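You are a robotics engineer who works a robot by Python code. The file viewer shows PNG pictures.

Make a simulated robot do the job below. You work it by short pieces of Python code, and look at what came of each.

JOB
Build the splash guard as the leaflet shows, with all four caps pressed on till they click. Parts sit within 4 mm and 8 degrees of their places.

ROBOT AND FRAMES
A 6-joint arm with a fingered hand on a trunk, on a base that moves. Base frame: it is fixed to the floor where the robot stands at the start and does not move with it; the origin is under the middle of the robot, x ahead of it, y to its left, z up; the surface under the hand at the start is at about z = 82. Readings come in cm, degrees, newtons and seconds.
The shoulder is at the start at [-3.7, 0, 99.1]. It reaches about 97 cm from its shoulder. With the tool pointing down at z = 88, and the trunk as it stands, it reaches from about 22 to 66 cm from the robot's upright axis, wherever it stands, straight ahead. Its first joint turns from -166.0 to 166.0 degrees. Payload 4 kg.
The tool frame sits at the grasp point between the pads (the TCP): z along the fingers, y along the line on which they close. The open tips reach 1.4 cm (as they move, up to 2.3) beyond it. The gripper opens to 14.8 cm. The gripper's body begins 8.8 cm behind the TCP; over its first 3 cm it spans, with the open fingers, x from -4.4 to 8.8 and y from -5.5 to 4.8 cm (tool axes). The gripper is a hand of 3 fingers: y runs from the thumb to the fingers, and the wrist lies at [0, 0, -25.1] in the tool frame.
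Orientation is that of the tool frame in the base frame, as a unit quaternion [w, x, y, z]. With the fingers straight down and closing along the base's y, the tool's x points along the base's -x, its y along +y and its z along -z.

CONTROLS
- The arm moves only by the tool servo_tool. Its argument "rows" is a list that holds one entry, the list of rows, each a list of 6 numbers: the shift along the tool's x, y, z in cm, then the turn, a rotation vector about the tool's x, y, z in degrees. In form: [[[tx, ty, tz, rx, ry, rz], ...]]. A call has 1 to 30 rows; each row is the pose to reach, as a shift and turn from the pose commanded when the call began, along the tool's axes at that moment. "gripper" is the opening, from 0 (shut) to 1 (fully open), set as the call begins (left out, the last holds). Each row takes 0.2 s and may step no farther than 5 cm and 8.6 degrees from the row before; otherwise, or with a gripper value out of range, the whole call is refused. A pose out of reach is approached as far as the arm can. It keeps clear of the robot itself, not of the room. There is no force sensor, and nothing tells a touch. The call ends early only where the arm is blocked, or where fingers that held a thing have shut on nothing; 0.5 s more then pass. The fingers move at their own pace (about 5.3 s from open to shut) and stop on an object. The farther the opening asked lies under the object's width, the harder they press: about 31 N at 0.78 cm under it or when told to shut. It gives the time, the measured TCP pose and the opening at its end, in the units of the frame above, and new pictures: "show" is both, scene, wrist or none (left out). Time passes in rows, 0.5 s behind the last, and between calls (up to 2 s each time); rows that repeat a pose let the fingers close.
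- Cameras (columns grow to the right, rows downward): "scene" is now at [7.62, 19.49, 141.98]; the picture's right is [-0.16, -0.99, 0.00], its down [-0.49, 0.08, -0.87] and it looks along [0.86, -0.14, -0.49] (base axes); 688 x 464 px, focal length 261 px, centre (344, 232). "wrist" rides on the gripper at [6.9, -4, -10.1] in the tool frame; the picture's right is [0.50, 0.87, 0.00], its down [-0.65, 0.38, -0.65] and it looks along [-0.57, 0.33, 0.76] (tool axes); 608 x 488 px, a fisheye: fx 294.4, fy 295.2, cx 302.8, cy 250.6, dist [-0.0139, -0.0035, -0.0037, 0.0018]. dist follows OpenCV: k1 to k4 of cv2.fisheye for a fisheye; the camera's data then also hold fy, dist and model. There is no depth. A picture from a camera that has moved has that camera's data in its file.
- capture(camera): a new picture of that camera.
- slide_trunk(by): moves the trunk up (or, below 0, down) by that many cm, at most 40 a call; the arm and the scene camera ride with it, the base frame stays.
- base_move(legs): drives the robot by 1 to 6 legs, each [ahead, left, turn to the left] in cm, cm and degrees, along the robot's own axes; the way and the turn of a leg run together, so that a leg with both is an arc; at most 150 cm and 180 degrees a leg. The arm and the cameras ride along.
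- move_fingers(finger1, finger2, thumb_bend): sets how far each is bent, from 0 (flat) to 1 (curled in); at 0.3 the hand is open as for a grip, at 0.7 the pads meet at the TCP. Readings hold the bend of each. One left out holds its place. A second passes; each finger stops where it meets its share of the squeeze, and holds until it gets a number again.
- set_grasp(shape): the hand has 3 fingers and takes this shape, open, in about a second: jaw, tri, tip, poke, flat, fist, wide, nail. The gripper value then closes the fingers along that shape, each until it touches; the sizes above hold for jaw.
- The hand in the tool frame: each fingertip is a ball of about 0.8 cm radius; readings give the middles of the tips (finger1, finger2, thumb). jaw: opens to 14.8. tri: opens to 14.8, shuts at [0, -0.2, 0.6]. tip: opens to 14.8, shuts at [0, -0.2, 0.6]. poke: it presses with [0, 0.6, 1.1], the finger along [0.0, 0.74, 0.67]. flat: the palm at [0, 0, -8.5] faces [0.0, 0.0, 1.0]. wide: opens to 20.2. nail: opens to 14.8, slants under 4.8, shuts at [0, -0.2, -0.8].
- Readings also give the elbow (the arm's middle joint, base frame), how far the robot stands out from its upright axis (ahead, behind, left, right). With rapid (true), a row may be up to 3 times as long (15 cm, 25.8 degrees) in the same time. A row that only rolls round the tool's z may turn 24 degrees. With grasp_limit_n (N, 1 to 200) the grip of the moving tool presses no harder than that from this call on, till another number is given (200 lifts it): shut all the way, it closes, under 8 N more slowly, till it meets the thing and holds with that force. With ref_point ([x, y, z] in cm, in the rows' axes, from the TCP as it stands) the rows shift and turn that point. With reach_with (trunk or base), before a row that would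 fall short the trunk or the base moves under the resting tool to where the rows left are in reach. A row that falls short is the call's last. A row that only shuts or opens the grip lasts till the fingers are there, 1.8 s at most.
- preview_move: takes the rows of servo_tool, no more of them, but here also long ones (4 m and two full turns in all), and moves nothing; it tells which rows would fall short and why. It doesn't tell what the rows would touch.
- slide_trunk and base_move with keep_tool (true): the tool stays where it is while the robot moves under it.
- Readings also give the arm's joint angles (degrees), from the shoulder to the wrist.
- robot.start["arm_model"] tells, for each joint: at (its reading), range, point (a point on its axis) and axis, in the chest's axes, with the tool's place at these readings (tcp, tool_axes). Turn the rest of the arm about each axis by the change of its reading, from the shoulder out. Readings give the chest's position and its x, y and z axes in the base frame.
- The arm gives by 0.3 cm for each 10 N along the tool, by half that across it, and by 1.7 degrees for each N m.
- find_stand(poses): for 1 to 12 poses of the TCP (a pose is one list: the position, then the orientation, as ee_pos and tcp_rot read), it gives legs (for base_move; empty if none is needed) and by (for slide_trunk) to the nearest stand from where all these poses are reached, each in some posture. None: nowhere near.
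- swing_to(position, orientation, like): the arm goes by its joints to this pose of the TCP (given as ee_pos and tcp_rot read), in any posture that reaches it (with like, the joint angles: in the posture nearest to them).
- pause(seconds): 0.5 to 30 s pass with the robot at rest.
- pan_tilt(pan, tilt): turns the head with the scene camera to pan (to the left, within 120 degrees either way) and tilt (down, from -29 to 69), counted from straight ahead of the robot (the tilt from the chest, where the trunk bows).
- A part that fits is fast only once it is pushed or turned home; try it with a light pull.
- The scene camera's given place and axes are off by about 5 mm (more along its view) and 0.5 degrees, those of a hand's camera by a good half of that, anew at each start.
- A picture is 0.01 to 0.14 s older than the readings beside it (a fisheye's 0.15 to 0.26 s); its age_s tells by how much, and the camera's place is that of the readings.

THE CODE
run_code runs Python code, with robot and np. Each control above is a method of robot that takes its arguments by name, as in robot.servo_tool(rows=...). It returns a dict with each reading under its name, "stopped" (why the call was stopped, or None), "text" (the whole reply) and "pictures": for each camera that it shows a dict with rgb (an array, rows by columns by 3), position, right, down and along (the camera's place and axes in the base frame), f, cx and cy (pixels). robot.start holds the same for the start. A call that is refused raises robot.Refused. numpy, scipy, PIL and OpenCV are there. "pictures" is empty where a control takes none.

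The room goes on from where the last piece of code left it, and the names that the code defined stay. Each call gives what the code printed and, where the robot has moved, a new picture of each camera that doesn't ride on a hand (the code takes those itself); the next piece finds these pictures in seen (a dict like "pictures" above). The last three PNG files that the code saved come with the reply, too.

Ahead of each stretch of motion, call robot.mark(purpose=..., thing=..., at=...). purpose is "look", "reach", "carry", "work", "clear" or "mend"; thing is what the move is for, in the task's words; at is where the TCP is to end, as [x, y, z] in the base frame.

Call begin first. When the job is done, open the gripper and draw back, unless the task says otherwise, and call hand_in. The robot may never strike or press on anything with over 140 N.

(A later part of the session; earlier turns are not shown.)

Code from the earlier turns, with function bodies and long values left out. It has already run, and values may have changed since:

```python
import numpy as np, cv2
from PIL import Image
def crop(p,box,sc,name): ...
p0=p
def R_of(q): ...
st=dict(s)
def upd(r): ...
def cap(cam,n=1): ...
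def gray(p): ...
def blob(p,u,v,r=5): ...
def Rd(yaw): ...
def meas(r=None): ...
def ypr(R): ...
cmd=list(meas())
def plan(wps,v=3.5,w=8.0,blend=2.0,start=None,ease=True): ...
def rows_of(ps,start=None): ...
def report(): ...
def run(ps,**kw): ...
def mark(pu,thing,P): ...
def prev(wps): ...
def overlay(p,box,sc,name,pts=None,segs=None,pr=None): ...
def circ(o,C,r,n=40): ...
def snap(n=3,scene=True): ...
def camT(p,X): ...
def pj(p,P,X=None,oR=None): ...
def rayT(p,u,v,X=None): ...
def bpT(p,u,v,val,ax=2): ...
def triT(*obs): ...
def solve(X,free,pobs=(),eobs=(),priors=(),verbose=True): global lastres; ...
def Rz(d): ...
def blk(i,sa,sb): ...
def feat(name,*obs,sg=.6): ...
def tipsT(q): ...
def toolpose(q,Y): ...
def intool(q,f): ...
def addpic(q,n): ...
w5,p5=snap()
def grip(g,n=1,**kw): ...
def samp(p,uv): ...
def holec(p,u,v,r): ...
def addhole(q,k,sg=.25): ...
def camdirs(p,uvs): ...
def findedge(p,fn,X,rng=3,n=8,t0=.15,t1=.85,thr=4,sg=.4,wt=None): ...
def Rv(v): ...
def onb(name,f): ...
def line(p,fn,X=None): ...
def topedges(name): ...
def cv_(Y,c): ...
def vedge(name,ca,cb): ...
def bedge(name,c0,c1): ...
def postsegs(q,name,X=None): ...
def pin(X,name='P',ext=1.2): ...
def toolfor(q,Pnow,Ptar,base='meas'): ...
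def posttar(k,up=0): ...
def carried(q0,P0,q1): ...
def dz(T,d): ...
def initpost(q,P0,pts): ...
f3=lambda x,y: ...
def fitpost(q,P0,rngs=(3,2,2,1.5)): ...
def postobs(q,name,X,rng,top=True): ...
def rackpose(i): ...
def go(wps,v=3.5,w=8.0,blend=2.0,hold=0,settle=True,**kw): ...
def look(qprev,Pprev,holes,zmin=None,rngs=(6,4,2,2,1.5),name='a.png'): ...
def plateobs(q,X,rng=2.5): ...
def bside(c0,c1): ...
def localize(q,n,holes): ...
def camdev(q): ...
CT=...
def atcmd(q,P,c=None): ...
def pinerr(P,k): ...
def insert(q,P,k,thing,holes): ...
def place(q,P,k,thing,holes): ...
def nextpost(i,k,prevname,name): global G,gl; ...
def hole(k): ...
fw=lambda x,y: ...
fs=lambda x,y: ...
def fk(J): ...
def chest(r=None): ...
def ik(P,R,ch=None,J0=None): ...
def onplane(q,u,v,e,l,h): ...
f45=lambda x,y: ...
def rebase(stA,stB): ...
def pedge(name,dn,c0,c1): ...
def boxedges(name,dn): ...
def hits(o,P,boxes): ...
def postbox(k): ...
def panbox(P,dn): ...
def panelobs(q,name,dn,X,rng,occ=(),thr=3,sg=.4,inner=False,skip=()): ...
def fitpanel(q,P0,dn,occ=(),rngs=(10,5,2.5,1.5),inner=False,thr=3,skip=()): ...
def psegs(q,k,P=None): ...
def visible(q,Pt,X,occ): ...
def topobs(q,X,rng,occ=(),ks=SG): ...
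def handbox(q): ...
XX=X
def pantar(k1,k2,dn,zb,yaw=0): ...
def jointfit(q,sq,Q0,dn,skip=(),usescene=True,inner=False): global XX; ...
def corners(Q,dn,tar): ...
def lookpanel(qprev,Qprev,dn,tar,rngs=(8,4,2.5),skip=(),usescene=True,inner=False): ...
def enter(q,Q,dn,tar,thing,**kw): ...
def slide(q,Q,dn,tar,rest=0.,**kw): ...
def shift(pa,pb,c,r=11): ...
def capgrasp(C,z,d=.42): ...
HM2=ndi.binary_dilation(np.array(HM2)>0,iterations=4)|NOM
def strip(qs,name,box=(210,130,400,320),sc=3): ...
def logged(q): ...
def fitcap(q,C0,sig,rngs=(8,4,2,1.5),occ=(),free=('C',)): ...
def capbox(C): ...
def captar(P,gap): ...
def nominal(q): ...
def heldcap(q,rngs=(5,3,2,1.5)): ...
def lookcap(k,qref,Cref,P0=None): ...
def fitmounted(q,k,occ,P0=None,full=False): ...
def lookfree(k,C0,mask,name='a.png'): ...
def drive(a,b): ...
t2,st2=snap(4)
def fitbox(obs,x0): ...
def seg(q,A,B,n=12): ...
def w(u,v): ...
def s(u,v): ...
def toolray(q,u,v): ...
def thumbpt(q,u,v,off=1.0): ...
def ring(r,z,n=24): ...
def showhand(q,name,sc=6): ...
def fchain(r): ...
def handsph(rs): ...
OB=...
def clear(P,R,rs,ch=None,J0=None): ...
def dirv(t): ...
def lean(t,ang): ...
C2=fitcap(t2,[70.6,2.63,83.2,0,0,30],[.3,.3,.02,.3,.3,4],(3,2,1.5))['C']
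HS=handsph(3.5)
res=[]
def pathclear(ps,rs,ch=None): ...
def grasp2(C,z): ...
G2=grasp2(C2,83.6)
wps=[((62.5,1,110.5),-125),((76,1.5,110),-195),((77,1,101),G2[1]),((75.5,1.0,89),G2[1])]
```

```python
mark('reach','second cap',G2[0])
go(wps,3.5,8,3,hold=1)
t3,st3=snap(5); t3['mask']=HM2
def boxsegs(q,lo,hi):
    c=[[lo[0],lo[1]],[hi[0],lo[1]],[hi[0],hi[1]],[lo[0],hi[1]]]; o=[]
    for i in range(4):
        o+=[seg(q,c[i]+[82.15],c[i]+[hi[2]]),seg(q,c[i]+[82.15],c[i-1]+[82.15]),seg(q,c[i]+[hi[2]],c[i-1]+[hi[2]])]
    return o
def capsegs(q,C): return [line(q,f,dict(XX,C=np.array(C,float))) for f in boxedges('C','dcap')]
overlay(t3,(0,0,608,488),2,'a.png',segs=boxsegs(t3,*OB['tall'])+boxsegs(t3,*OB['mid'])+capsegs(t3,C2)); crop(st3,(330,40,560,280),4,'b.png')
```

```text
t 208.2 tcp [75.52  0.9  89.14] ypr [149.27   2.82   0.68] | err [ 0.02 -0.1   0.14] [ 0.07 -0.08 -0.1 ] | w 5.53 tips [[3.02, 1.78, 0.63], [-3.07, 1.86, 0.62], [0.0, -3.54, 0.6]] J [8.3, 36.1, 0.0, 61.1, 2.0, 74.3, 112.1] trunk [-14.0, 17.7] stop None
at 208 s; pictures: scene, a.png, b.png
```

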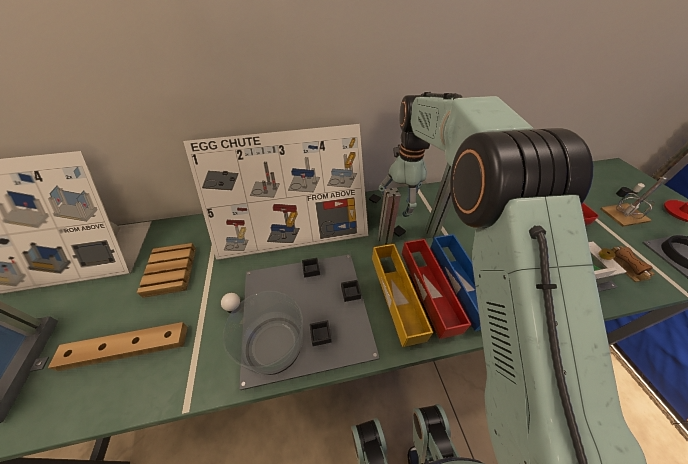

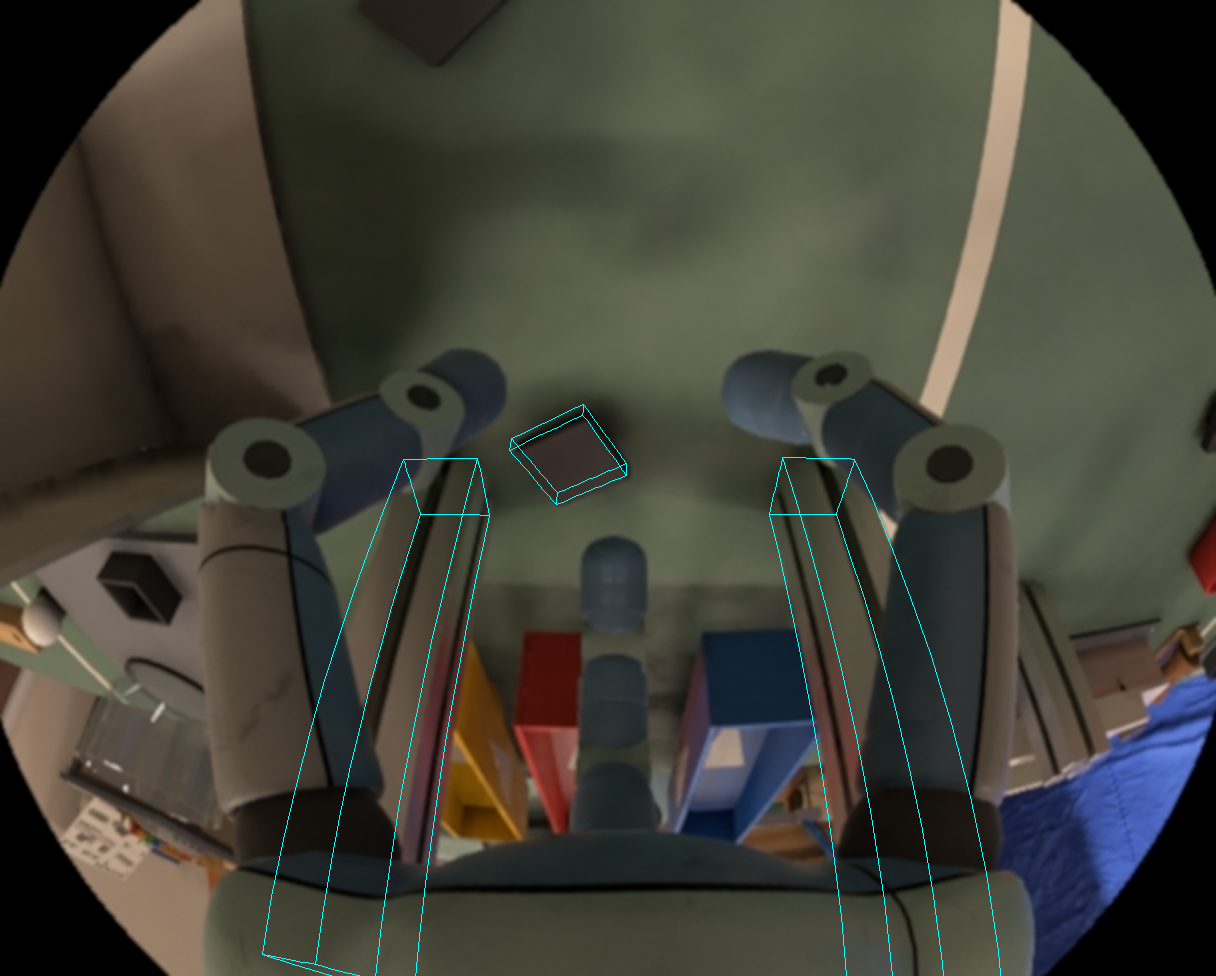

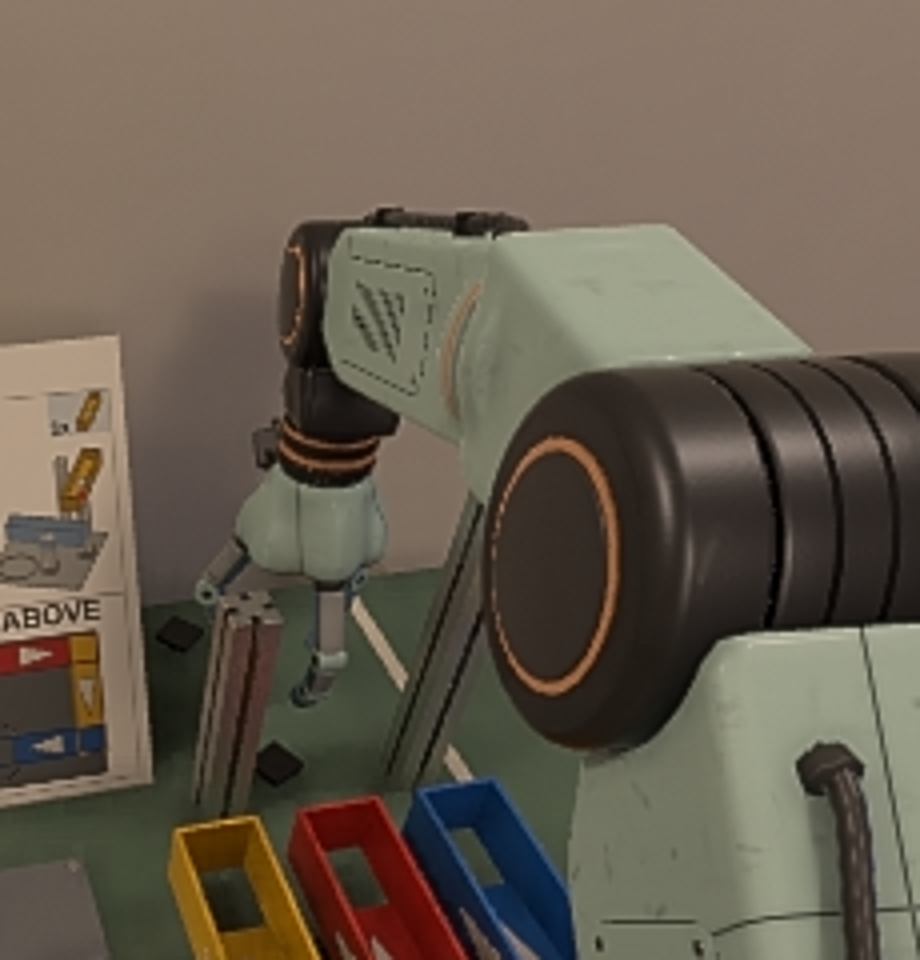

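```python
C2b=fitcap(t3,C2,[.3,.3,.1,.3,.3,4],(3,2,1.5))['C']; Ca=atcmd(t3,C2b); print(C2b,Ca)
overlay(logged(t3),(240,185,330,270),9,'a.png',pts=t3['_cp'],segs=capsegs(t3,C2b))
G2=grasp2(Ca,Ca[2]+.35); print(G2[0])
wps=[(G2[0]+[.1,0,2.2],G2[1]),G2]
pathclear(plan(wps,1.2,8,.8),3.5)
print('cap3 corner',bpT(t3,435/2,65/2,83.2),bpT(t3,358/2,5/2,83.2),bpT(t3,503/2,0,83.2))
print('leaflet side',bpT(t3,245/2,0,82.1),bpT(t3,328/2,400/2,82.1))
```

```text
rms [None, 0.59, 0.36]
  C [70.72  2.39 83.27  0.   -0.01 28.27] +- [0.05 0.01 0.06 0.28 0.28 0.48]
[70.72  2.39 83.27  0.   -0.01 28.27] [70.85  2.5  83.12  0.1   0.05 28.11]
[71.41  1.44 83.47]
8 rows {'tall': (1.48, 'wrist', 7), 'mid': (1.46, 'block', 7), 'short': (19.67, 'f1k', 7), 'trough': (2.5, 'f2', 7), 'wall': (5.3, 'cam', 0), 'leaf': (3.6, 'thk', 5)} J [8.0, 32.0, 0.0, 78.0, 2.0, 61.0, 113.0] ikerr 0.0
cap3 corner [84.07  5.38 83.2 ] [86.25  7.33 83.2 ] [85.66  3.55 83.2 ]
leaflet side [87.8  11.46 82.1 ] [73.06 11.53 82.1 ]
at 208 s; pictures: a.png
```

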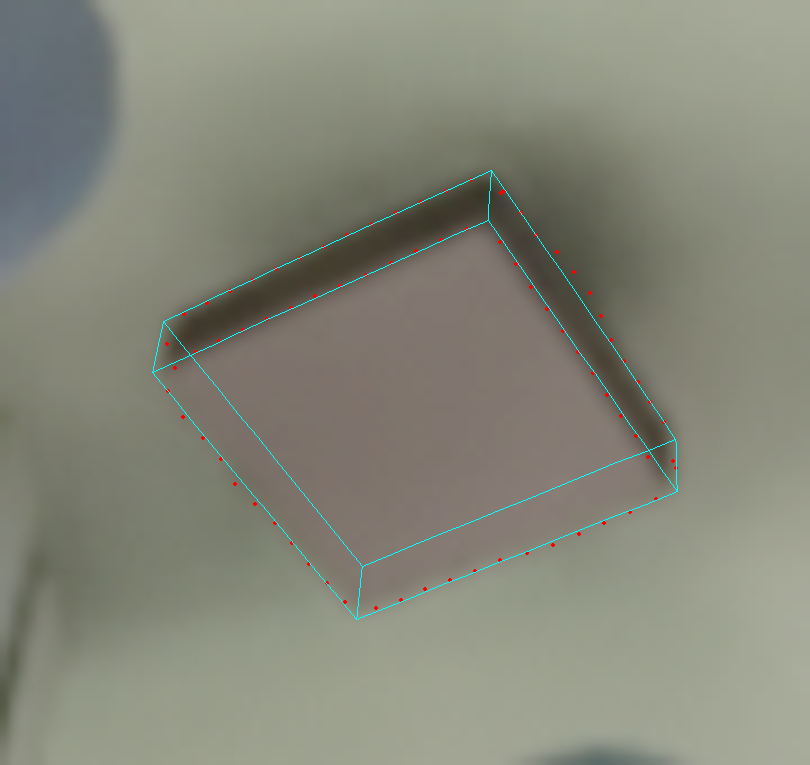

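```python
G2=grasp2(Ca,83.5); wps=[(G2[0]+[.1,0,2.2],G2[1]),G2]
go(wps,1.2,8,.8,hold=1)
t4,st4=snap(5); t4['mask']=HM2
C2c=fitcap(t4,C2b,[.3,.3,.15,.3,.3,4],(5,3,2,1.5))['C']; print(C2c,atcmd(t4,C2c))
def intool(q,C):
    o,Rc=camT(q,XX); Rt=Rc@CT[1].T; Pt=o-Rt@CT[0]; tips=Pt+np.array(q['st']['fingertips'])@Rt.T
    print('cap in tool',Rt.T@(C[:3]-Pt),'tips in cap frame',np.round((tips-C[:3])@Rv(C[3:6]),2).tolist())
intool(t4,C2c)
overlay(t4,(0,0,608,488),2,'a.png',segs=boxsegs(t4,*OB['tall'])+boxsegs(t4,*OB['mid'])+capsegs(t4,C2c)); crop(st4,(330,60,520,280),4,'b.png')
```

```text
t 210.6 tcp [71.25  1.48 83.57] ypr [148.24   2.82   0.7 ] | err [-0.16  0.04  0.07] [ 0.15 -0.08 -0.07] | w 5.54 tips [[3.02, 1.78, 0.63], [-3.07, 1.86, 0.62], [0.0, -3.54, 0.6]] J [8.2, 32.1, 0.0, 78.3, 2.2, 61.0, 112.7] trunk [-14.0, 17.7] stop None
rms [None, 1.35, 0.76]
  C [70.61  2.66 83.3  -0.02 -0.02 21.34] +- [0.11 0.02 0.11 0.3  0.3  1.39]
[70.61  2.66 83.3  -0.02 -0.02 21.34] [70.89  2.6  83.1   0.03  0.07 21.17]
cap in tool [-1.03 -0.72  0.44] tips in cap frame [[0.43, -4.73, -0.35], [-3.29, 0.08, -0.04], [2.87, 0.88, -0.25]]
at 211 s; pictures: scene, a.png, b.png
```

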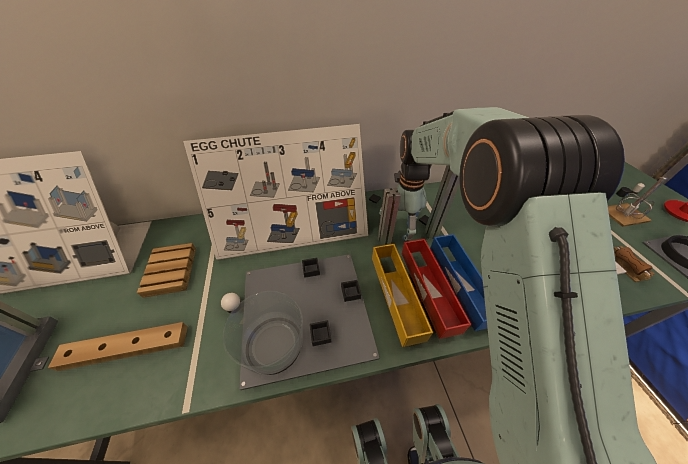

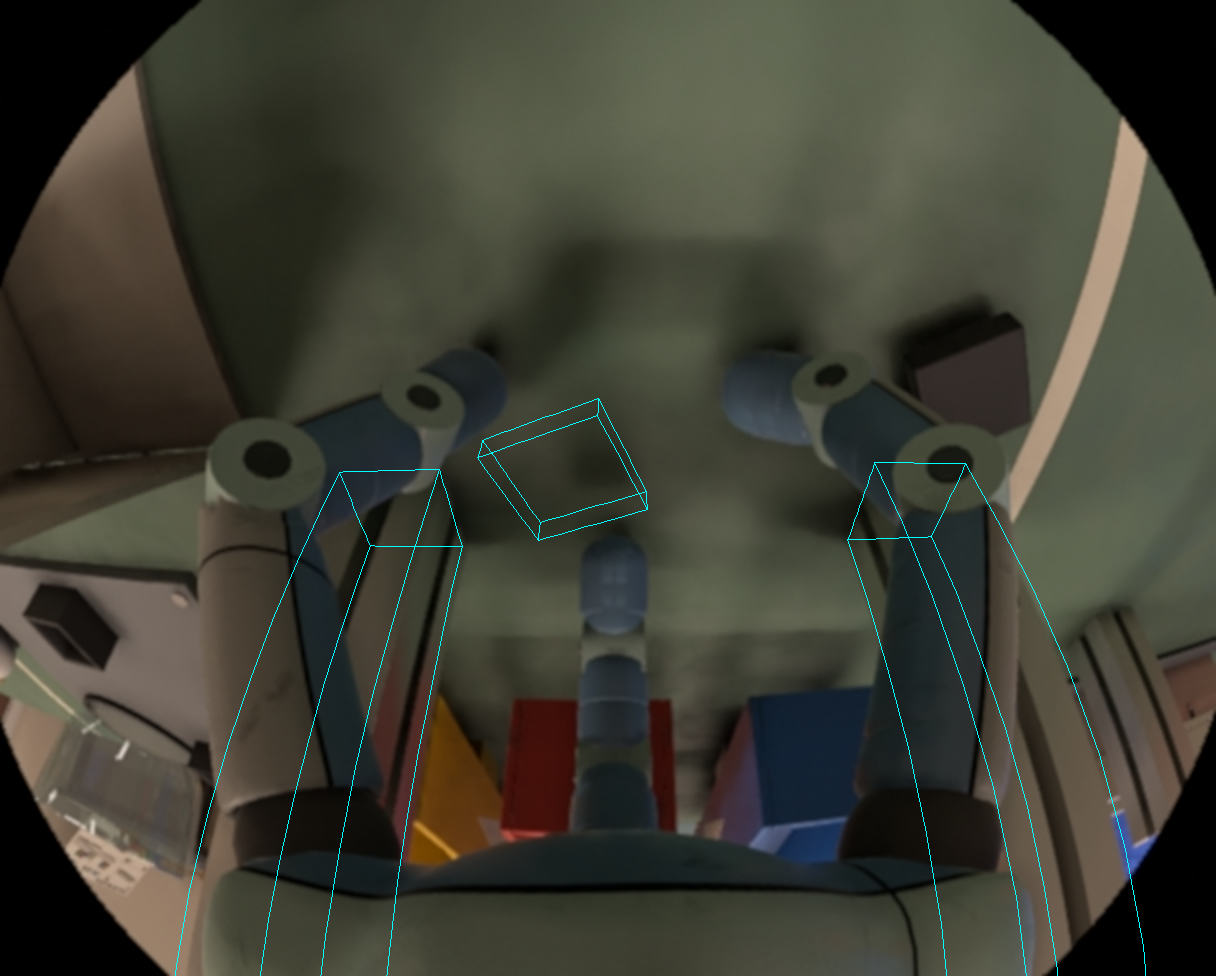

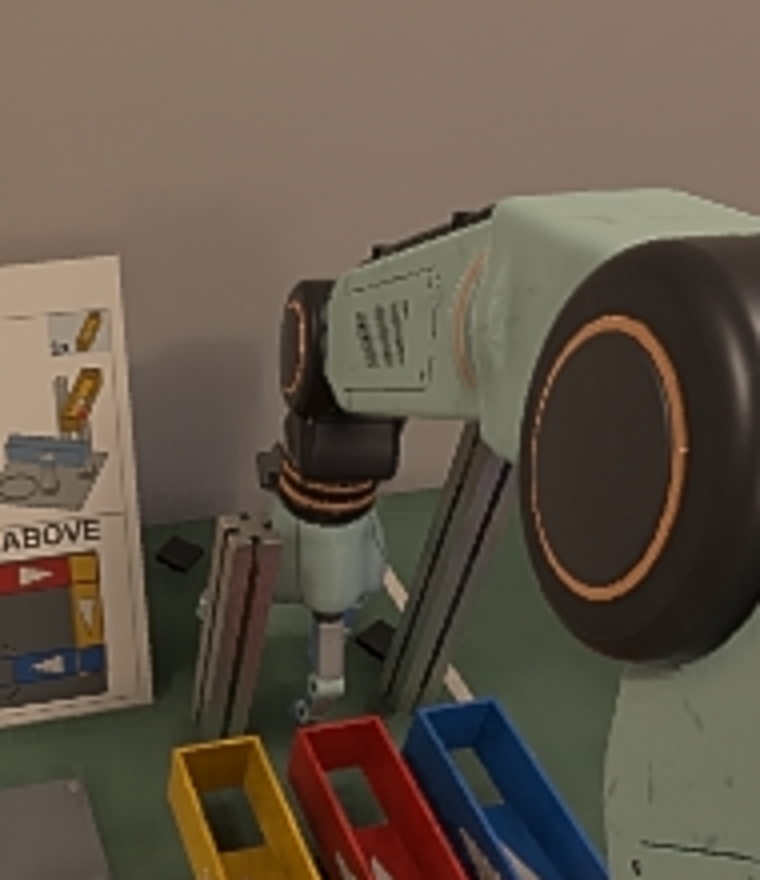

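```python
t4b,st4b=snap(5); t4b['mask']=HM2
print([bpT(t4,u/2,v/2,83.2).round(2) for u,v in((915,372),(1023,328),(1031,423))])
Image.fromarray(np.hstack([np.array(overlay(q,(360,150,470,260),6,'b.png',segs=boxsegs(q,*OB['tall'])+boxsegs(q,*OB['mid']))) for q in (st3,st4b)])).save('b.png')
crop(t4b,(400,120,560,280),6,'a.png')
```

```text
[array([73.73, -5.1 , 83.2 ]), array([75.14, -7.7 , 83.2 ]), array([72.55, -9.14, 83.2 ])]
at 211 s; pictures: b.png, a.png
```

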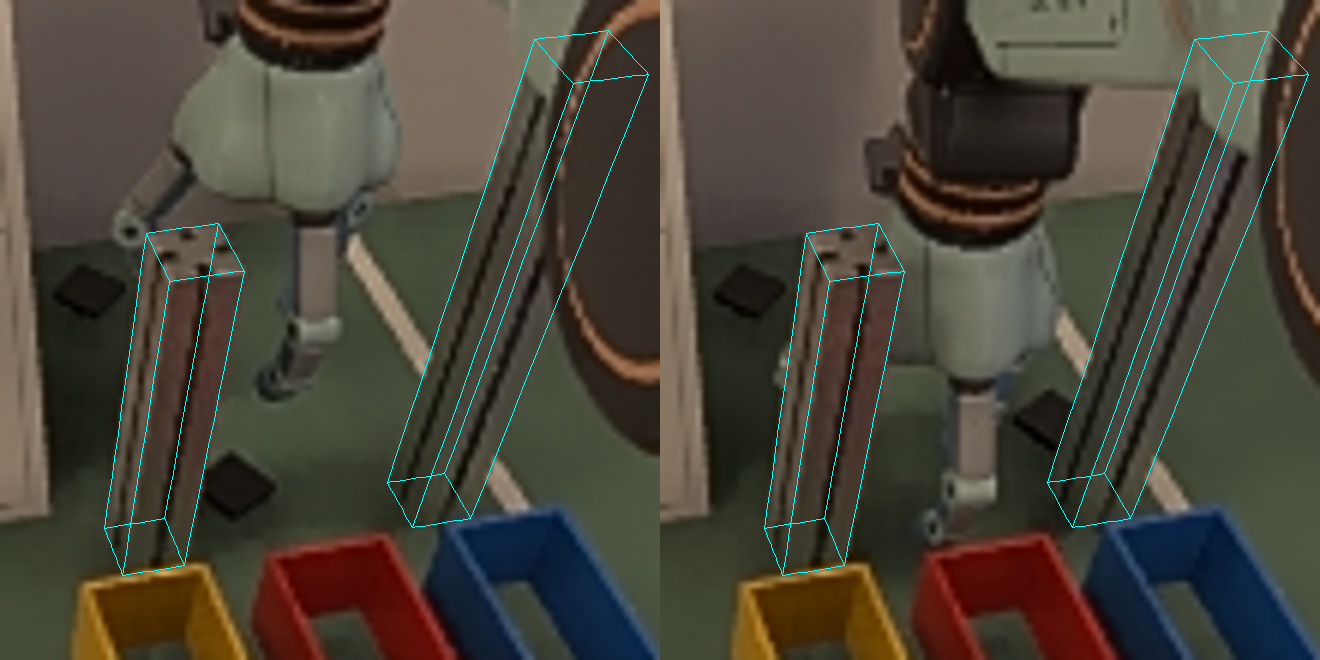

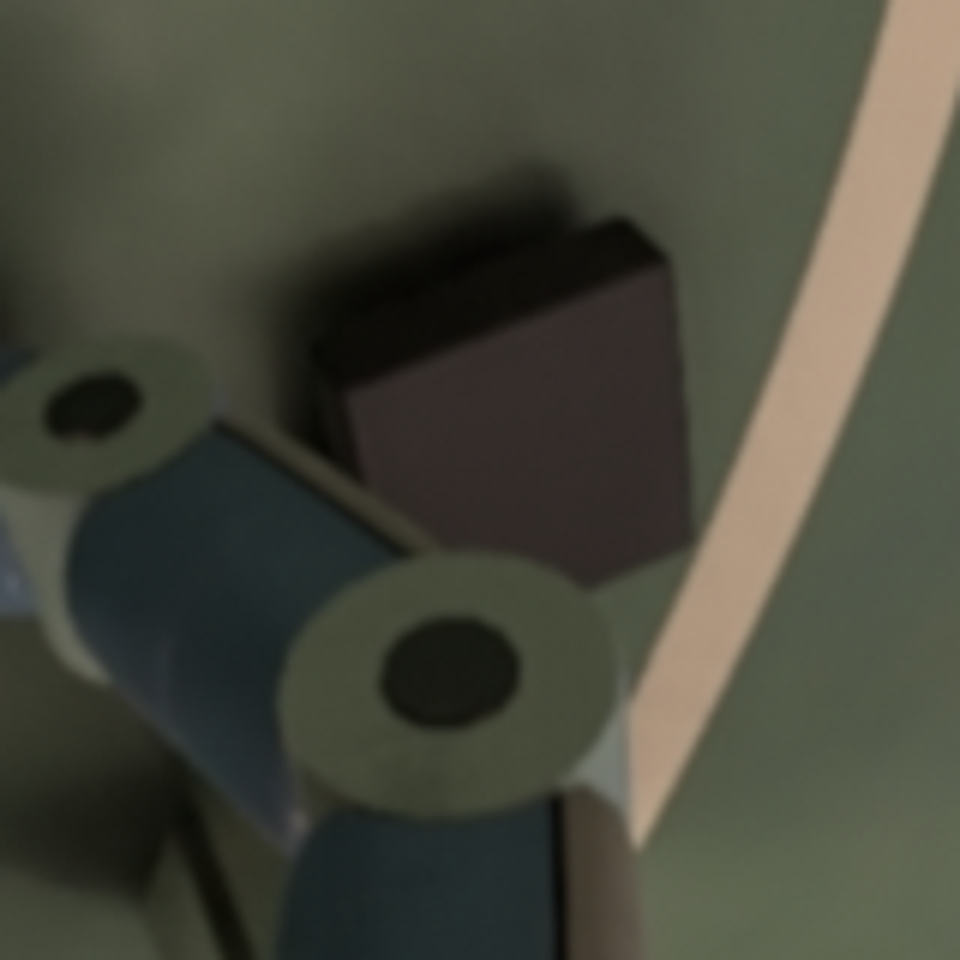

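```python
cs=[bpT(t4b,400+u/6,120+v/6,83.25) for u,v in((348,395),(668,262),(693,545))]; print(cs)
C2n=fitcap(t4b,np.r_[(cs[0]+cs[2])/2,0,0,28.5],[.15,.15,.03,.3,.3,2],(2,1.5))['C']; Ca=atcmd(t4b,C2n); print(C2n,Ca)
overlay(logged(t4b),(430,135,540,245),7,'a.png',pts=t4b['_cp'],segs=capsegs(t4b,C2n))
def gr(r): return .37+(r-3.5)/4.7*.63
for r in(5.5,6.2,6.8):
  for th in(118,112,106):
    R=Rd(th+90); P=np.r_[Ca[:2],84.4]-r*dirv(th+120); print(r,th,P,clear(P,R,r,chest()))
for ab_ in((77,-3),(78,-3),(77,-2),(78,-2),(78,-1)):
    R=Rd(118+90); P=np.r_[ab_,83.5]; print(P,clear(P,R,3.5,chest()))
```

```text
[array([73.77, -5.09, 83.25]), array([75.17, -7.64, 83.25]), array([72.62, -9.07, 83.25])]
rms [None, 0.79, 0.5]
  C [73.23 -7.02 83.28 -0.09 -0.2  29.04] +- [0.02 0.03 0.03 0.28 0.3  0.38]
[73.23 -7.02 83.28 -0.09 -0.2  29.04] [73.48 -7.08 83.07 -0.03 -0.11 28.87]
5.5 118 [76.39 -2.42 84.4 ] {'J': ([11.0, 39.0, 0.0, 64.0, 2.0, 66.0, 50.0], 0.0), 'tall': (0.72, 'fore'), 'mid': (2.81, 'thk'), 'short': (15.65, 'f2k'), 'trough': (9.49, 'f2k'), 'wall': (7.35, 'f1'), 'leaf': (4.65, 'cam')}
5.5 112 [76.86 -2.75 84.4 ] {'J': ([11.0, 40.0, 0.0, 62.0, 2.0, 67.0, 56.0], 0.0), 'tall': (0.84, 'fore'), 'mid': (3.58, 'thk'), 'short': (15.67, 'f2'), 'trough': (9.36, 'f2k'), 'wall': (6.91, 'f1k'), 'leaf': (5.49, 'cam')}
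5.5 106 [77.3  -3.13 84.4 ] {'J': ([12.0, 41.0, 0.0, 60.0, 2.0, 68.0, 62.0], 0.0), 'tall': (0.29, 'fore'), 'mid': (4.57, 'thk'), 'short': (15.67, 'f2'), 'trough': (9.26, 'f2k'), 'wall': (6.27, 'cam'), 'leaf': (6.45, 'cam')}
6.2 118 [76.76 -1.83 84.4 ] {'J': ([10.0, 39.0, 0.0, 63.0, 2.0, 66.0, 51.0], 0.0), 'tall': (1.52, 'f2k'), 'mid': (2.55, 'thk'), 'short': (16.23, 'f2k'), 'trough': (9.79, 'f2k'), 'wall': (6.86, 'f1'), 'leaf': (4.06, 'cam')}
6.2 112 [77.3 -2.2 84.4] {'J': ([11.0, 40.0, 0.0, 61.0, 2.0, 67.0, 57.0], 0.0), 'tall': (1.25, 'fore'), 'mid': (3.58, 'thk'), 'short': (16.25, 'f2'), 'trough': (9.72, 'f2k'), 'wall': (6.36, 'f1k'), 'leaf': (4.94, 'cam')}
6.2 106 [77.79 -2.62 84.4 ] {'J': ([11.0, 42.0, 0.0, 59.0, 2.0, 68.0, 63.0], 0.0), 'tall': (0.44, 'fore'), 'mid': (4.75, 'thk'), 'short': (16.25, 'f2'), 'trough': (9.66, 'f2k'), 'wall': (5.79, 'cam'), 'leaf': (5.95, 'cam')}
6.8 118 [77.08 -1.32 84.4 ] {'J': ([10.0, 40.0, 0.0, 62.0, 2.0, 67.0, 52.0], 0.0), 'tall': (1.48, 'fore'), 'mid': (2.54, 'thk'), 'short': (16.77, 'f2k'), 'trough': (10.08, 'f2k'), 'wall': (6.49, 'f1'), 'leaf': (3.55, 'cam')}
6.8 112 [77.67 -1.73 84.4 ] {'J': ([10.0, 41.0, 0.0, 60.0, 2.0, 68.0, 57.0], 0.0), 'tall': (1.46, 'fore'), 'mid': (3.75, 'thk'), 'short': (16.8, 'f2'), 'trough': (10.06, 'f2k'), 'wall': (5.94, 'f1k'), 'leaf': (4.47, 'cam')}
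6.8 106 [78.2  -2.19 84.4 ] {'J': ([11.0, 42.0, 0.0, 57.0, 2.0, 69.0, 63.0], 0.0), 'tall': (1.23, 'fore'), 'mid': (5.02, 'thk'), 'short': (16.8, 'f2'), 'trough': (10.04, 'f2k'), 'wall': (5.37, 'cam'), 'leaf': (5.52, 'cam')}
[77.  -3.  83.5] {'J': ([11.0, 41.0, 0.0, 62.0, 2.0, 66.0, 50.0], 0.0), 'tall': (0.08, 'fore'), 'mid': (4.23, 'thk'), 'short': (16.2, 'f2k'), 'trough': (10.43, 'f2k'), 'wall': (7.35, 'f1'), 'leaf': (5.23, 'cam')}
[78.  -3.  83.5] {'J': ([11.0, 43.0, 0.0, 58.0, 2.0, 68.0, 50.0], 0.0), 'tall': (0.09, 'fore'), 'mid': (4.92, 'thk'), 'short': (16.88, 'f2k'), 'trough': (11.42, 'f2k'), 'wall': (6.35, 'f1'), 'leaf': (5.23, 'cam')}
[77.  -2.  83.5] {'J': ([11.0, 40.0, 0.0, 63.0, 2.0, 66.0, 51.0], 0.0), 'tall': (0.44, 'fore'), 'mid': (3.51, 'thk'), 'short': (16.96, 'f2k'), 'trough': (10.42, 'f2k'), 'wall': (7.35, 'f1'), 'leaf': (4.23, 'cam')}
[78.  -2.  83.5] {'J': ([10.0, 42.0, 0.0, 59.0, 2.0, 68.0, 51.0], 0.0), 'tall': (1.11, 'fore'), 'mid': (4.31, 'thk'), 'short': (17.61, 'f2k'), 'trough': (11.42, 'f2k'), 'wall': (6.35, 'f1'), 'leaf': (4.23, 'cam')}
[78.  -1.  83.5] {'J': ([9.0, 42.0, 0.0, 59.0, 2.0, 67.0, 52.0], 0.0), 'tall': (1.85, 'fore'), 'mid': (3.87, 'thk'), 'short': (18.37, 'f2k'), 'trough': (11.42, 'f2k'), 'wall': (6.35, 'f1'), 'leaf': (3.23, 'cam')}
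at 211 s; pictures: a.png
```

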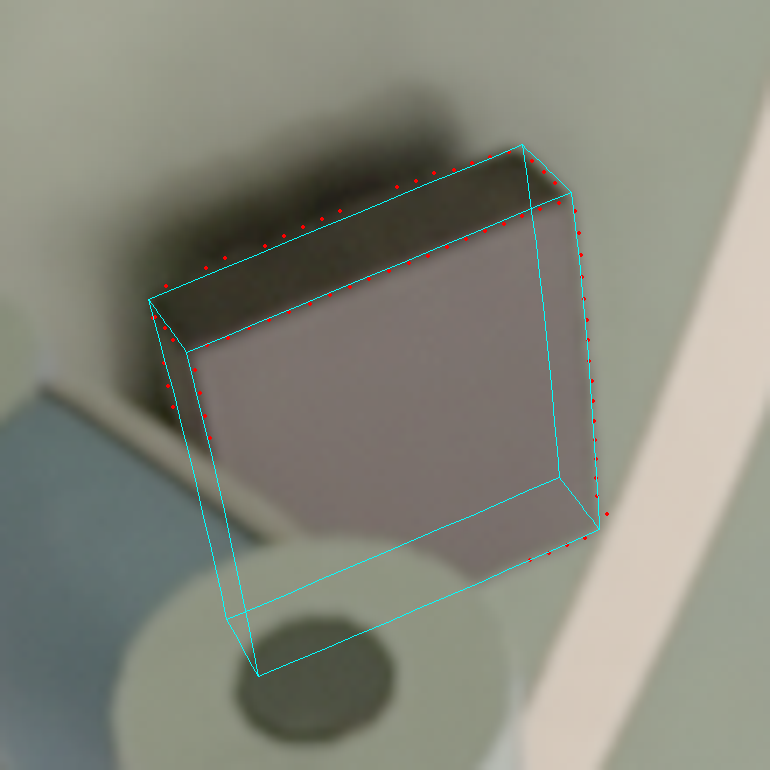

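```python
seenw={}
for k,v in list(globals().items()):
    if isinstance(v,dict) and 'rgb' in v and 'st' in v: seenw[round(v['st']['grip_width'],0)]=(v['st']['bend'],v['st']['fingertips'])
for k in sorted(seenw): print(k,seenw[k])
def foresegs(q):
    s_=q.get('st',robot.start); ch=chest(s_); J=np.array(s_['joint angles']); P,R,pts=fk(J); pts=ch[0]+pts@ch[1].T; e=pts[4]-pts[5]; L=np.linalg.norm(e); e/=L
    n=np.cross(e,ch[1]@R[:,2]); n/=np.linalg.norm(n); u=np.cross(n,e); o=[]
    for d,hw,hh in((0,3.7,4),(4,3.7,4),(8,3.7,4.3),(12,3.7,4.6),(16,5.5,5.5)):
        c=[pts[5]+d*e+i*hw*n+j*hh*u for i,j in((1,1),(1,-1),(-1,-1),(-1,1),(1,1))]; o.append(pj(q,np.array(c)))
    return o
A=[]
for q,bx in((st4b,(380,90,560,230)),(p0,(460,100,640,240)),(p5,(370,10,550,150))): A.append(np.array(overlay(q,bx,3.6,'a.png',segs=foresegs(q))))
Image.fromarray(np.hstack(A)).save('a.png')
ch=chest()
for d in((0,0,0),(4,8,0),(4,15,0),(4,0,0),(0,0,8),(4,15,8)):
    c2=(ch[0]+d,ch[1]); print(d,clear(np.r_[Ca[:2],84.4]-7.5*dirv(238),Rd(208),[3.5,7.5,3.5],c2)); print('   ',clear(np.array([77.3,-.8,83.5]),Rd(208),3.5,c2))
```

```text
0.0 ([0.7, 0.71, 0.71], [[0.82, 0.28, 0.5], [-0.37, 0.43, 0.65], [-0.04, -0.73, 0.44]])
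1.0 ([0.71, 0.71, 0.68], [[0.49, 0.54, 0.5], [-0.65, 0.51, 0.32], [-0.08, -1.03, 0.57]])
2.0 ([0.63, 0.64, 0.64], [[1.8, 1.02, 0.61], [-1.59, 1.02, 0.66], [-0.07, -2.01, 0.58]])
3.0 ([0.62, 0.62, 0.61], [[2.07, 1.26, 0.5], [-2.04, 1.24, 0.64], [0.01, -2.44, 0.63]])
4.0 ([0.62, 0.62, 0.61], [[1.96, 1.17, 0.34], [-1.93, 1.19, 0.5], [0.01, -2.03, 0.48]])
5.0 ([0.58, 0.58, 0.57], [[2.62, 1.5, 0.5], [-2.56, 1.45, 0.57], [-0.01, -3.09, 0.46]])
6.0 ([0.55, 0.55, 0.55], [[3.02, 1.78, 0.63], [-3.07, 1.86, 0.62], [0.0, -3.54, 0.6]])
15.0 ([0.3, 0.3, 0.3], [[7.15, 4.09, 0.56], [-7.14, 4.18, 0.6], [-0.02, -8.16, 0.61]])
(0, 0, 0) {'J': ([9.0, 40.0, 0.0, 61.0, 2.0, 67.0, 52.0], 0.0), 'tall': (2.1, 'f2k'), 'mid': (3.26, 'thk'), 'short': (17.08, 'f2k'), 'trough': (10.37, 'f2k'), 'wall': (6.9, 'f1'), 'leaf': (2.95, 'cam')}
    {'J': ([9.0, 41.0, 0.0, 62.0, 2.0, 66.0, 52.0], 0.0), 'tall': (1.55, 'fore'), 'mid': (3.14, 'thk'), 'short': (18.09, 'f2k'), 'trough': (10.72, 'f2k'), 'wall': (7.05, 'f1'), 'leaf': (3.03, 'cam')}
(4, 8, 0) {'J': ([18.0, 37.0, 0.0, 69.0, 4.0, 64.0, 43.0], 0.0), 'tall': (2.1, 'f2k'), 'mid': (3.26, 'thk'), 'short': (17.08, 'f2k'), 'trough': (10.37, 'f2k'), 'wall': (6.9, 'f1'), 'leaf': (2.95, 'cam')}
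    {'J': ([18.0, 37.0, 0.0, 70.0, 4.0, 62.0, 43.0], 0.0), 'tall': (1.86, 'fore'), 'mid': (3.14, 'thk'), 'short': (18.09, 'f2k'), 'trough': (10.72, 'f2k'), 'wall': (7.05, 'f1'), 'leaf': (3.03, 'cam')}
(4, 15, 0) {'J': ([24.0, 41.0, 0.0, 61.0, 5.0, 68.0, 37.0], 0.0), 'tall': (2.1, 'f2k'), 'mid': (3.26, 'thk'), 'short': (17.08, 'f2k'), 'trough': (10.37, 'f2k'), 'wall': (6.9, 'f1'), 'leaf': (2.95, 'cam')}
    {'J': ([24.0, 42.0, 0.0, 62.0, 5.0, 66.0, 37.0], 0.0), 'tall': (1.96, 'fore'), 'mid': (3.14, 'thk'), 'short': (18.09, 'f2k'), 'trough': (10.72, 'f2k'), 'wall': (7.05, 'f1'), 'leaf': (3.03, 'cam')}
(4, 0, 0) {'J': ([10.0, 33.0, 0.0, 74.0, 2.0, 61.0, 51.0], 0.0), 'tall': (2.1, 'f2k'), 'mid': (3.26, 'thk'), 'short': (17.08, 'f2k'), 'trough': (10.37, 'f2k'), 'wall': (6.9, 'f1'), 'leaf': (2.95, 'cam')}
    {'J': ([10.0, 34.0, 0.0, 75.0, 2.0, 60.0, 51.0], 0.0), 'tall': (1.95, 'fore'), 'mid': (3.14, 'thk'), 'short': (18.09, 'f2k'), 'trough': (10.72, 'f2k'), 'wall': (7.05, 'f1'), 'leaf': (3.03, 'cam')}
(0, 0, 8) {'J': ([9.0, 46.0, 0.0, 64.0, 2.0, 59.0, 52.0], 0.0), 'tall': (2.1, 'f2k'), 'mid': (3.26, 'thk'), 'short': (17.08, 'f2k'), 'trough': (10.37, 'f2k'), 'wall': (6.9, 'f1'), 'leaf': (2.95, 'cam')}
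    {'J': ([9.0, 46.0, 0.0, 65.0, 2.0, 58.0, 52.0], 0.0), 'tall': (2.2, 'fore'), 'mid': (3.14, 'thk'), 'short': (18.09, 'f2k'), 'trough': (10.72, 'f2k'), 'wall': (7.05, 'f1'), 'leaf': (3.03, 'cam')}
(4, 15, 8) {'J': ([23.0, 47.0, 0.0, 64.0, 5.0, 59.0, 37.0], 0.0), 'tall': (2.1, 'f2k'), 'mid': (3.26, 'thk'), 'short': (17.08, 'f2k'), 'trough': (10.37, 'f2k'), 'wall': (6.9, 'f1'), 'leaf': (2.95, 'cam')}
    {'J': ([23.0, 47.0, 0.0, 64.0, 5.0, 58.0, 37.0], 0.0), 'tall': (2.45, 'f2k'), 'mid': (3.14, 'thk'), 'short': (18.09, 'f2k'), 'trough': (10.72, 'f2k'), 'wall': (7.05, 'f1'), 'leaf': (3.03, 'cam')}
at 211 s; pictures: a.png
```

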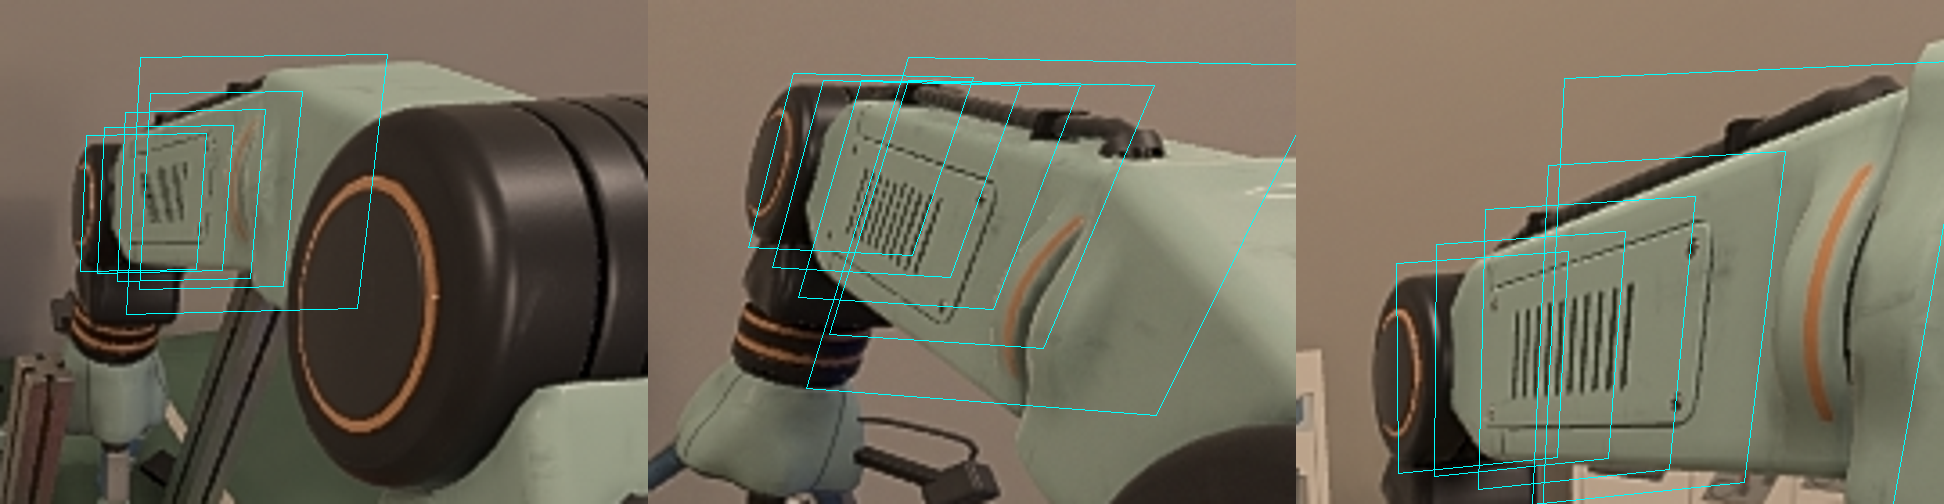

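```python
Hd=np.r_[Ca[:2],85.6]-7.5*dirv(238); print(Hd)
wps=[((76,1,85.6),Rd(150)),((79.5,0.3,86),Rd(180)),((78.8,0.1,85.8),Rd(200)),(Hd,Rd(208))]
ps=plan(wps,1.8,8,1.2); pathclear(ps,3.5); pathclear(ps[3:],3.5)
```

```text
[77.45 -0.72 85.6 ]
12 rows {'tall': (1.77, 'wrist', 0), 'mid': (1.86, 'block', 0), 'short': (18.24, 'f2k', 11), 'trough': (3.2, 'f2', 0), 'wall': (2.83, 'cam', 6), 'leaf': (2.88, 'cam', 10)} J [9.0, 40.0, 0.0, 60.0, 2.0, 69.0, 52.0] ikerr 0.0
9 rows {'tall': (2.6, 'f2k', 8), 'mid': (3.26, 'thk', 8), 'short': (18.24, 'f2k', 8), 'trough': (7.24, 'f2', 0), 'wall': (2.83, 'cam', 3), 'leaf': (2.88, 'cam', 7)} J [9.0, 40.0, 0.0, 60.0, 2.0, 69.0, 52.0] ikerr 0.0
at 211 s; pictures: none, as the robot has not moved
```

```python
mark('mend','second cap',Hd-[0,0,1.3])
go(wps,1.8,8,1.2,grasp_limit_n=20)
def bendfor(r): return .3+(8.2-r)/18.6
def fing(**kw):
    r=upd(robot.move_fingers(**kw)); print(r['time_s'],r['stopped'],r['bend'],r['fingertips']); return r
fing(finger2=bendfor(7.5))
```

```text
t 213.5 tcp [77.38 -0.75 85.72] ypr [-151.91   -0.06    0.15] | err [-0.07 -0.03  0.12] [ 0.09 -0.06  0.15] | w 5.54 tips [[3.11, 1.87, 0.49], [-3.07, 1.86, 0.62], [0.0, -3.54, 0.6]] J [9.5, 39.3, 0.0, 60.8, 2.1, 68.3, 52.0] trunk [-14.0, 17.7] stop None
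214.8 None [0.55, 0.35, 0.55] [[3.11, 1.87, 0.49], [-6.21, 3.68, 0.64], [0.0, -3.54, 0.6]]
at 215 s; pictures: scene
```

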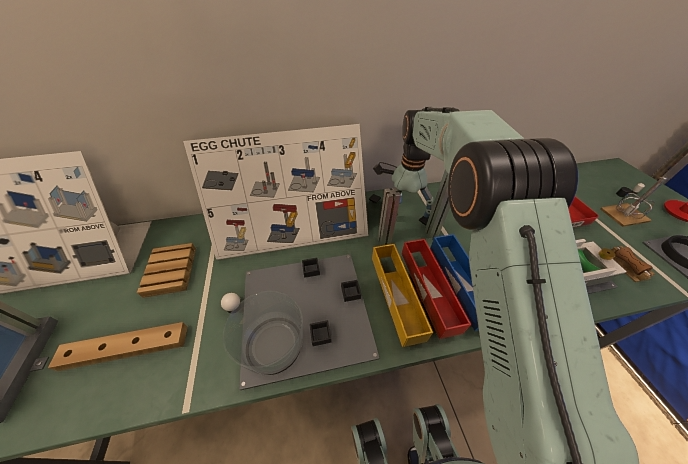

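```python
t5,st5=snap(5); print(t5['st']['fingertips'],t5['st']['bend'])
def tipsegs(q):
    o,Rc=camT(q,XX); Rt=Rc@CT[1].T; Pt=o-Rt@CT[0]; out=[]
    for T in Pt+np.array(q['st']['fingertips'])@Rt.T:
        d=(T-o)/np.linalg.norm(T-o); e1=np.cross(d,[0,0,1]); e1/=np.linalg.norm(e1); e2=np.cross(d,e1); out.append(pj(q,T+ring(.8,0)@np.array([e1,e2,d])))
    return out
overlay(t5,(0,0,608,488),2,'a.png',segs=boxsegs(t5,*OB['tall'])+boxsegs(t5,*OB['mid'])+capsegs(t5,C2n))
overlay(logged(t5),(260,260,350,350),9,'b.png',segs=capsegs(t5,C2n)+tipsegs(t5)); intool(t5,C2n); print(atcmd(t5,C2n))
```

```text
[[3.11, 1.87, 0.49], [-6.21, 3.68, 0.64], [0.0, -3.54, 0.6]] [0.55, 0.35, 0.55]
cap in tool [-6.55  3.53  2.46] tips in cap frame [[9.68, 1.49, 1.96], [0.33, -0.16, 1.82], [6.66, 6.95, 1.86]]
[73.33 -6.91 83.14 -0.07 -0.06 28.95]
at 215 s; pictures: a.png, b.png
```

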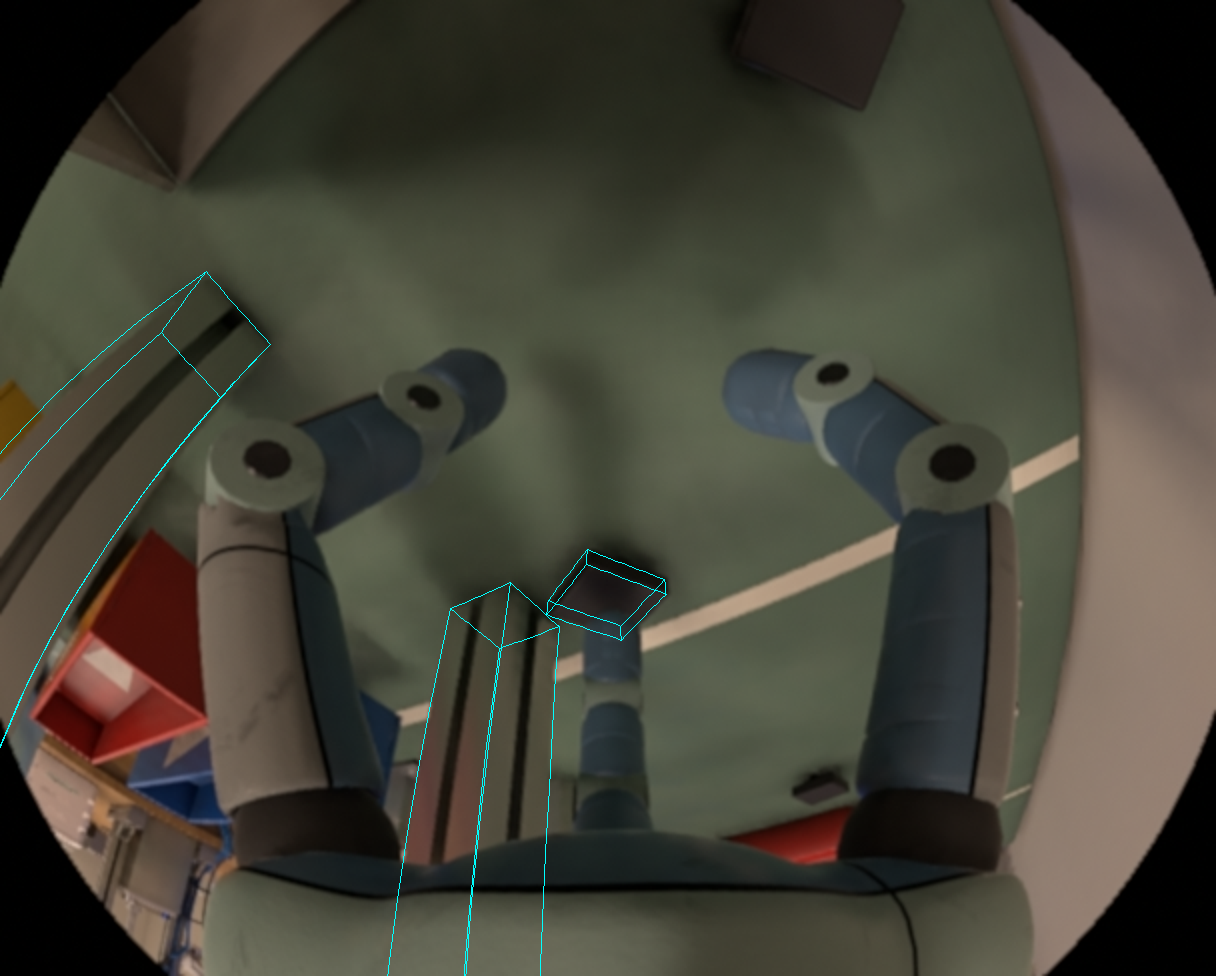

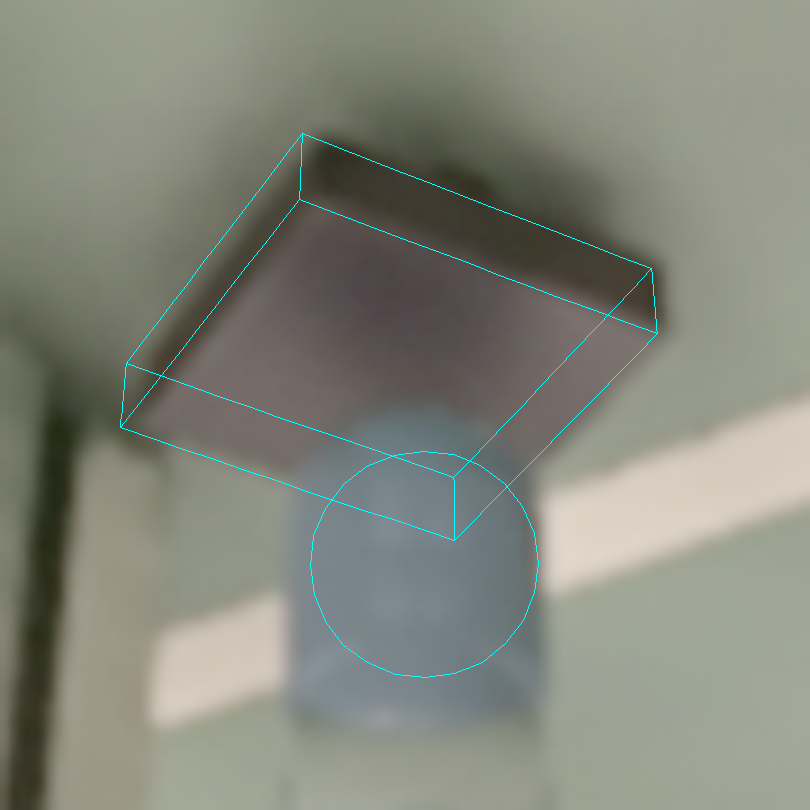

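```python
Pd=cmd[0]+.5*dirv(238)+[0,0,-1.22]; print(clear(Pd,cmd[1],[3.5,7.3,3.5],chest()))
go([(Pd,None)],.6,hold=1)
t6=snap(4,False); intool(t6,C2n)
fing(finger2=.53)
t7,st7=snap(5)
A=[np.array(overlay(logged(q),(240,200,370,350),6,'a.png',segs=capsegs(q,C2n)+tipsegs(q))) for q in (t6,t7)]
Image.fromarray(np.hstack(A)).save('a.png')
```

```text
{'J': ([10.0, 40.0, 0.0, 62.0, 2.0, 67.0, 52.0], 0.0), 'tall': (1.48, 'fore'), 'mid': (3.18, 'thk'), 'short': (16.73, 'f2k'), 'trough': (10.18, 'f2k'), 'wall': (7.16, 'f1'), 'leaf': (3.38, 'cam')}
t 216.7 tcp [77.08 -1.25 84.65] ypr [-152.03    0.17   -0.46] | err [-0.11 -0.1   0.27] [-0.03  0.17 -0.46] | w 4.64 tips [[3.11, 1.87, 0.49], [-6.6, 3.82, 0.67], [0.0, -3.54, 0.6]] J [9.7, 39.7, 0.0, 62.0, 1.5, 67.0, 52.1] trunk [-14.0, 17.7] stop None
cap in tool [-6.14  3.27  1.28] tips in cap frame [[9.28, 1.26, 0.71], [-0.47, -0.54, 0.62], [6.25, 6.72, 0.6]]
217.8 None [0.55, 0.33, 0.55] [[3.11, 1.87, 0.49], [-6.6, 3.82, 0.67], [0.0, -3.54, 0.6]]
at 218 s; pictures: scene, a.png
```

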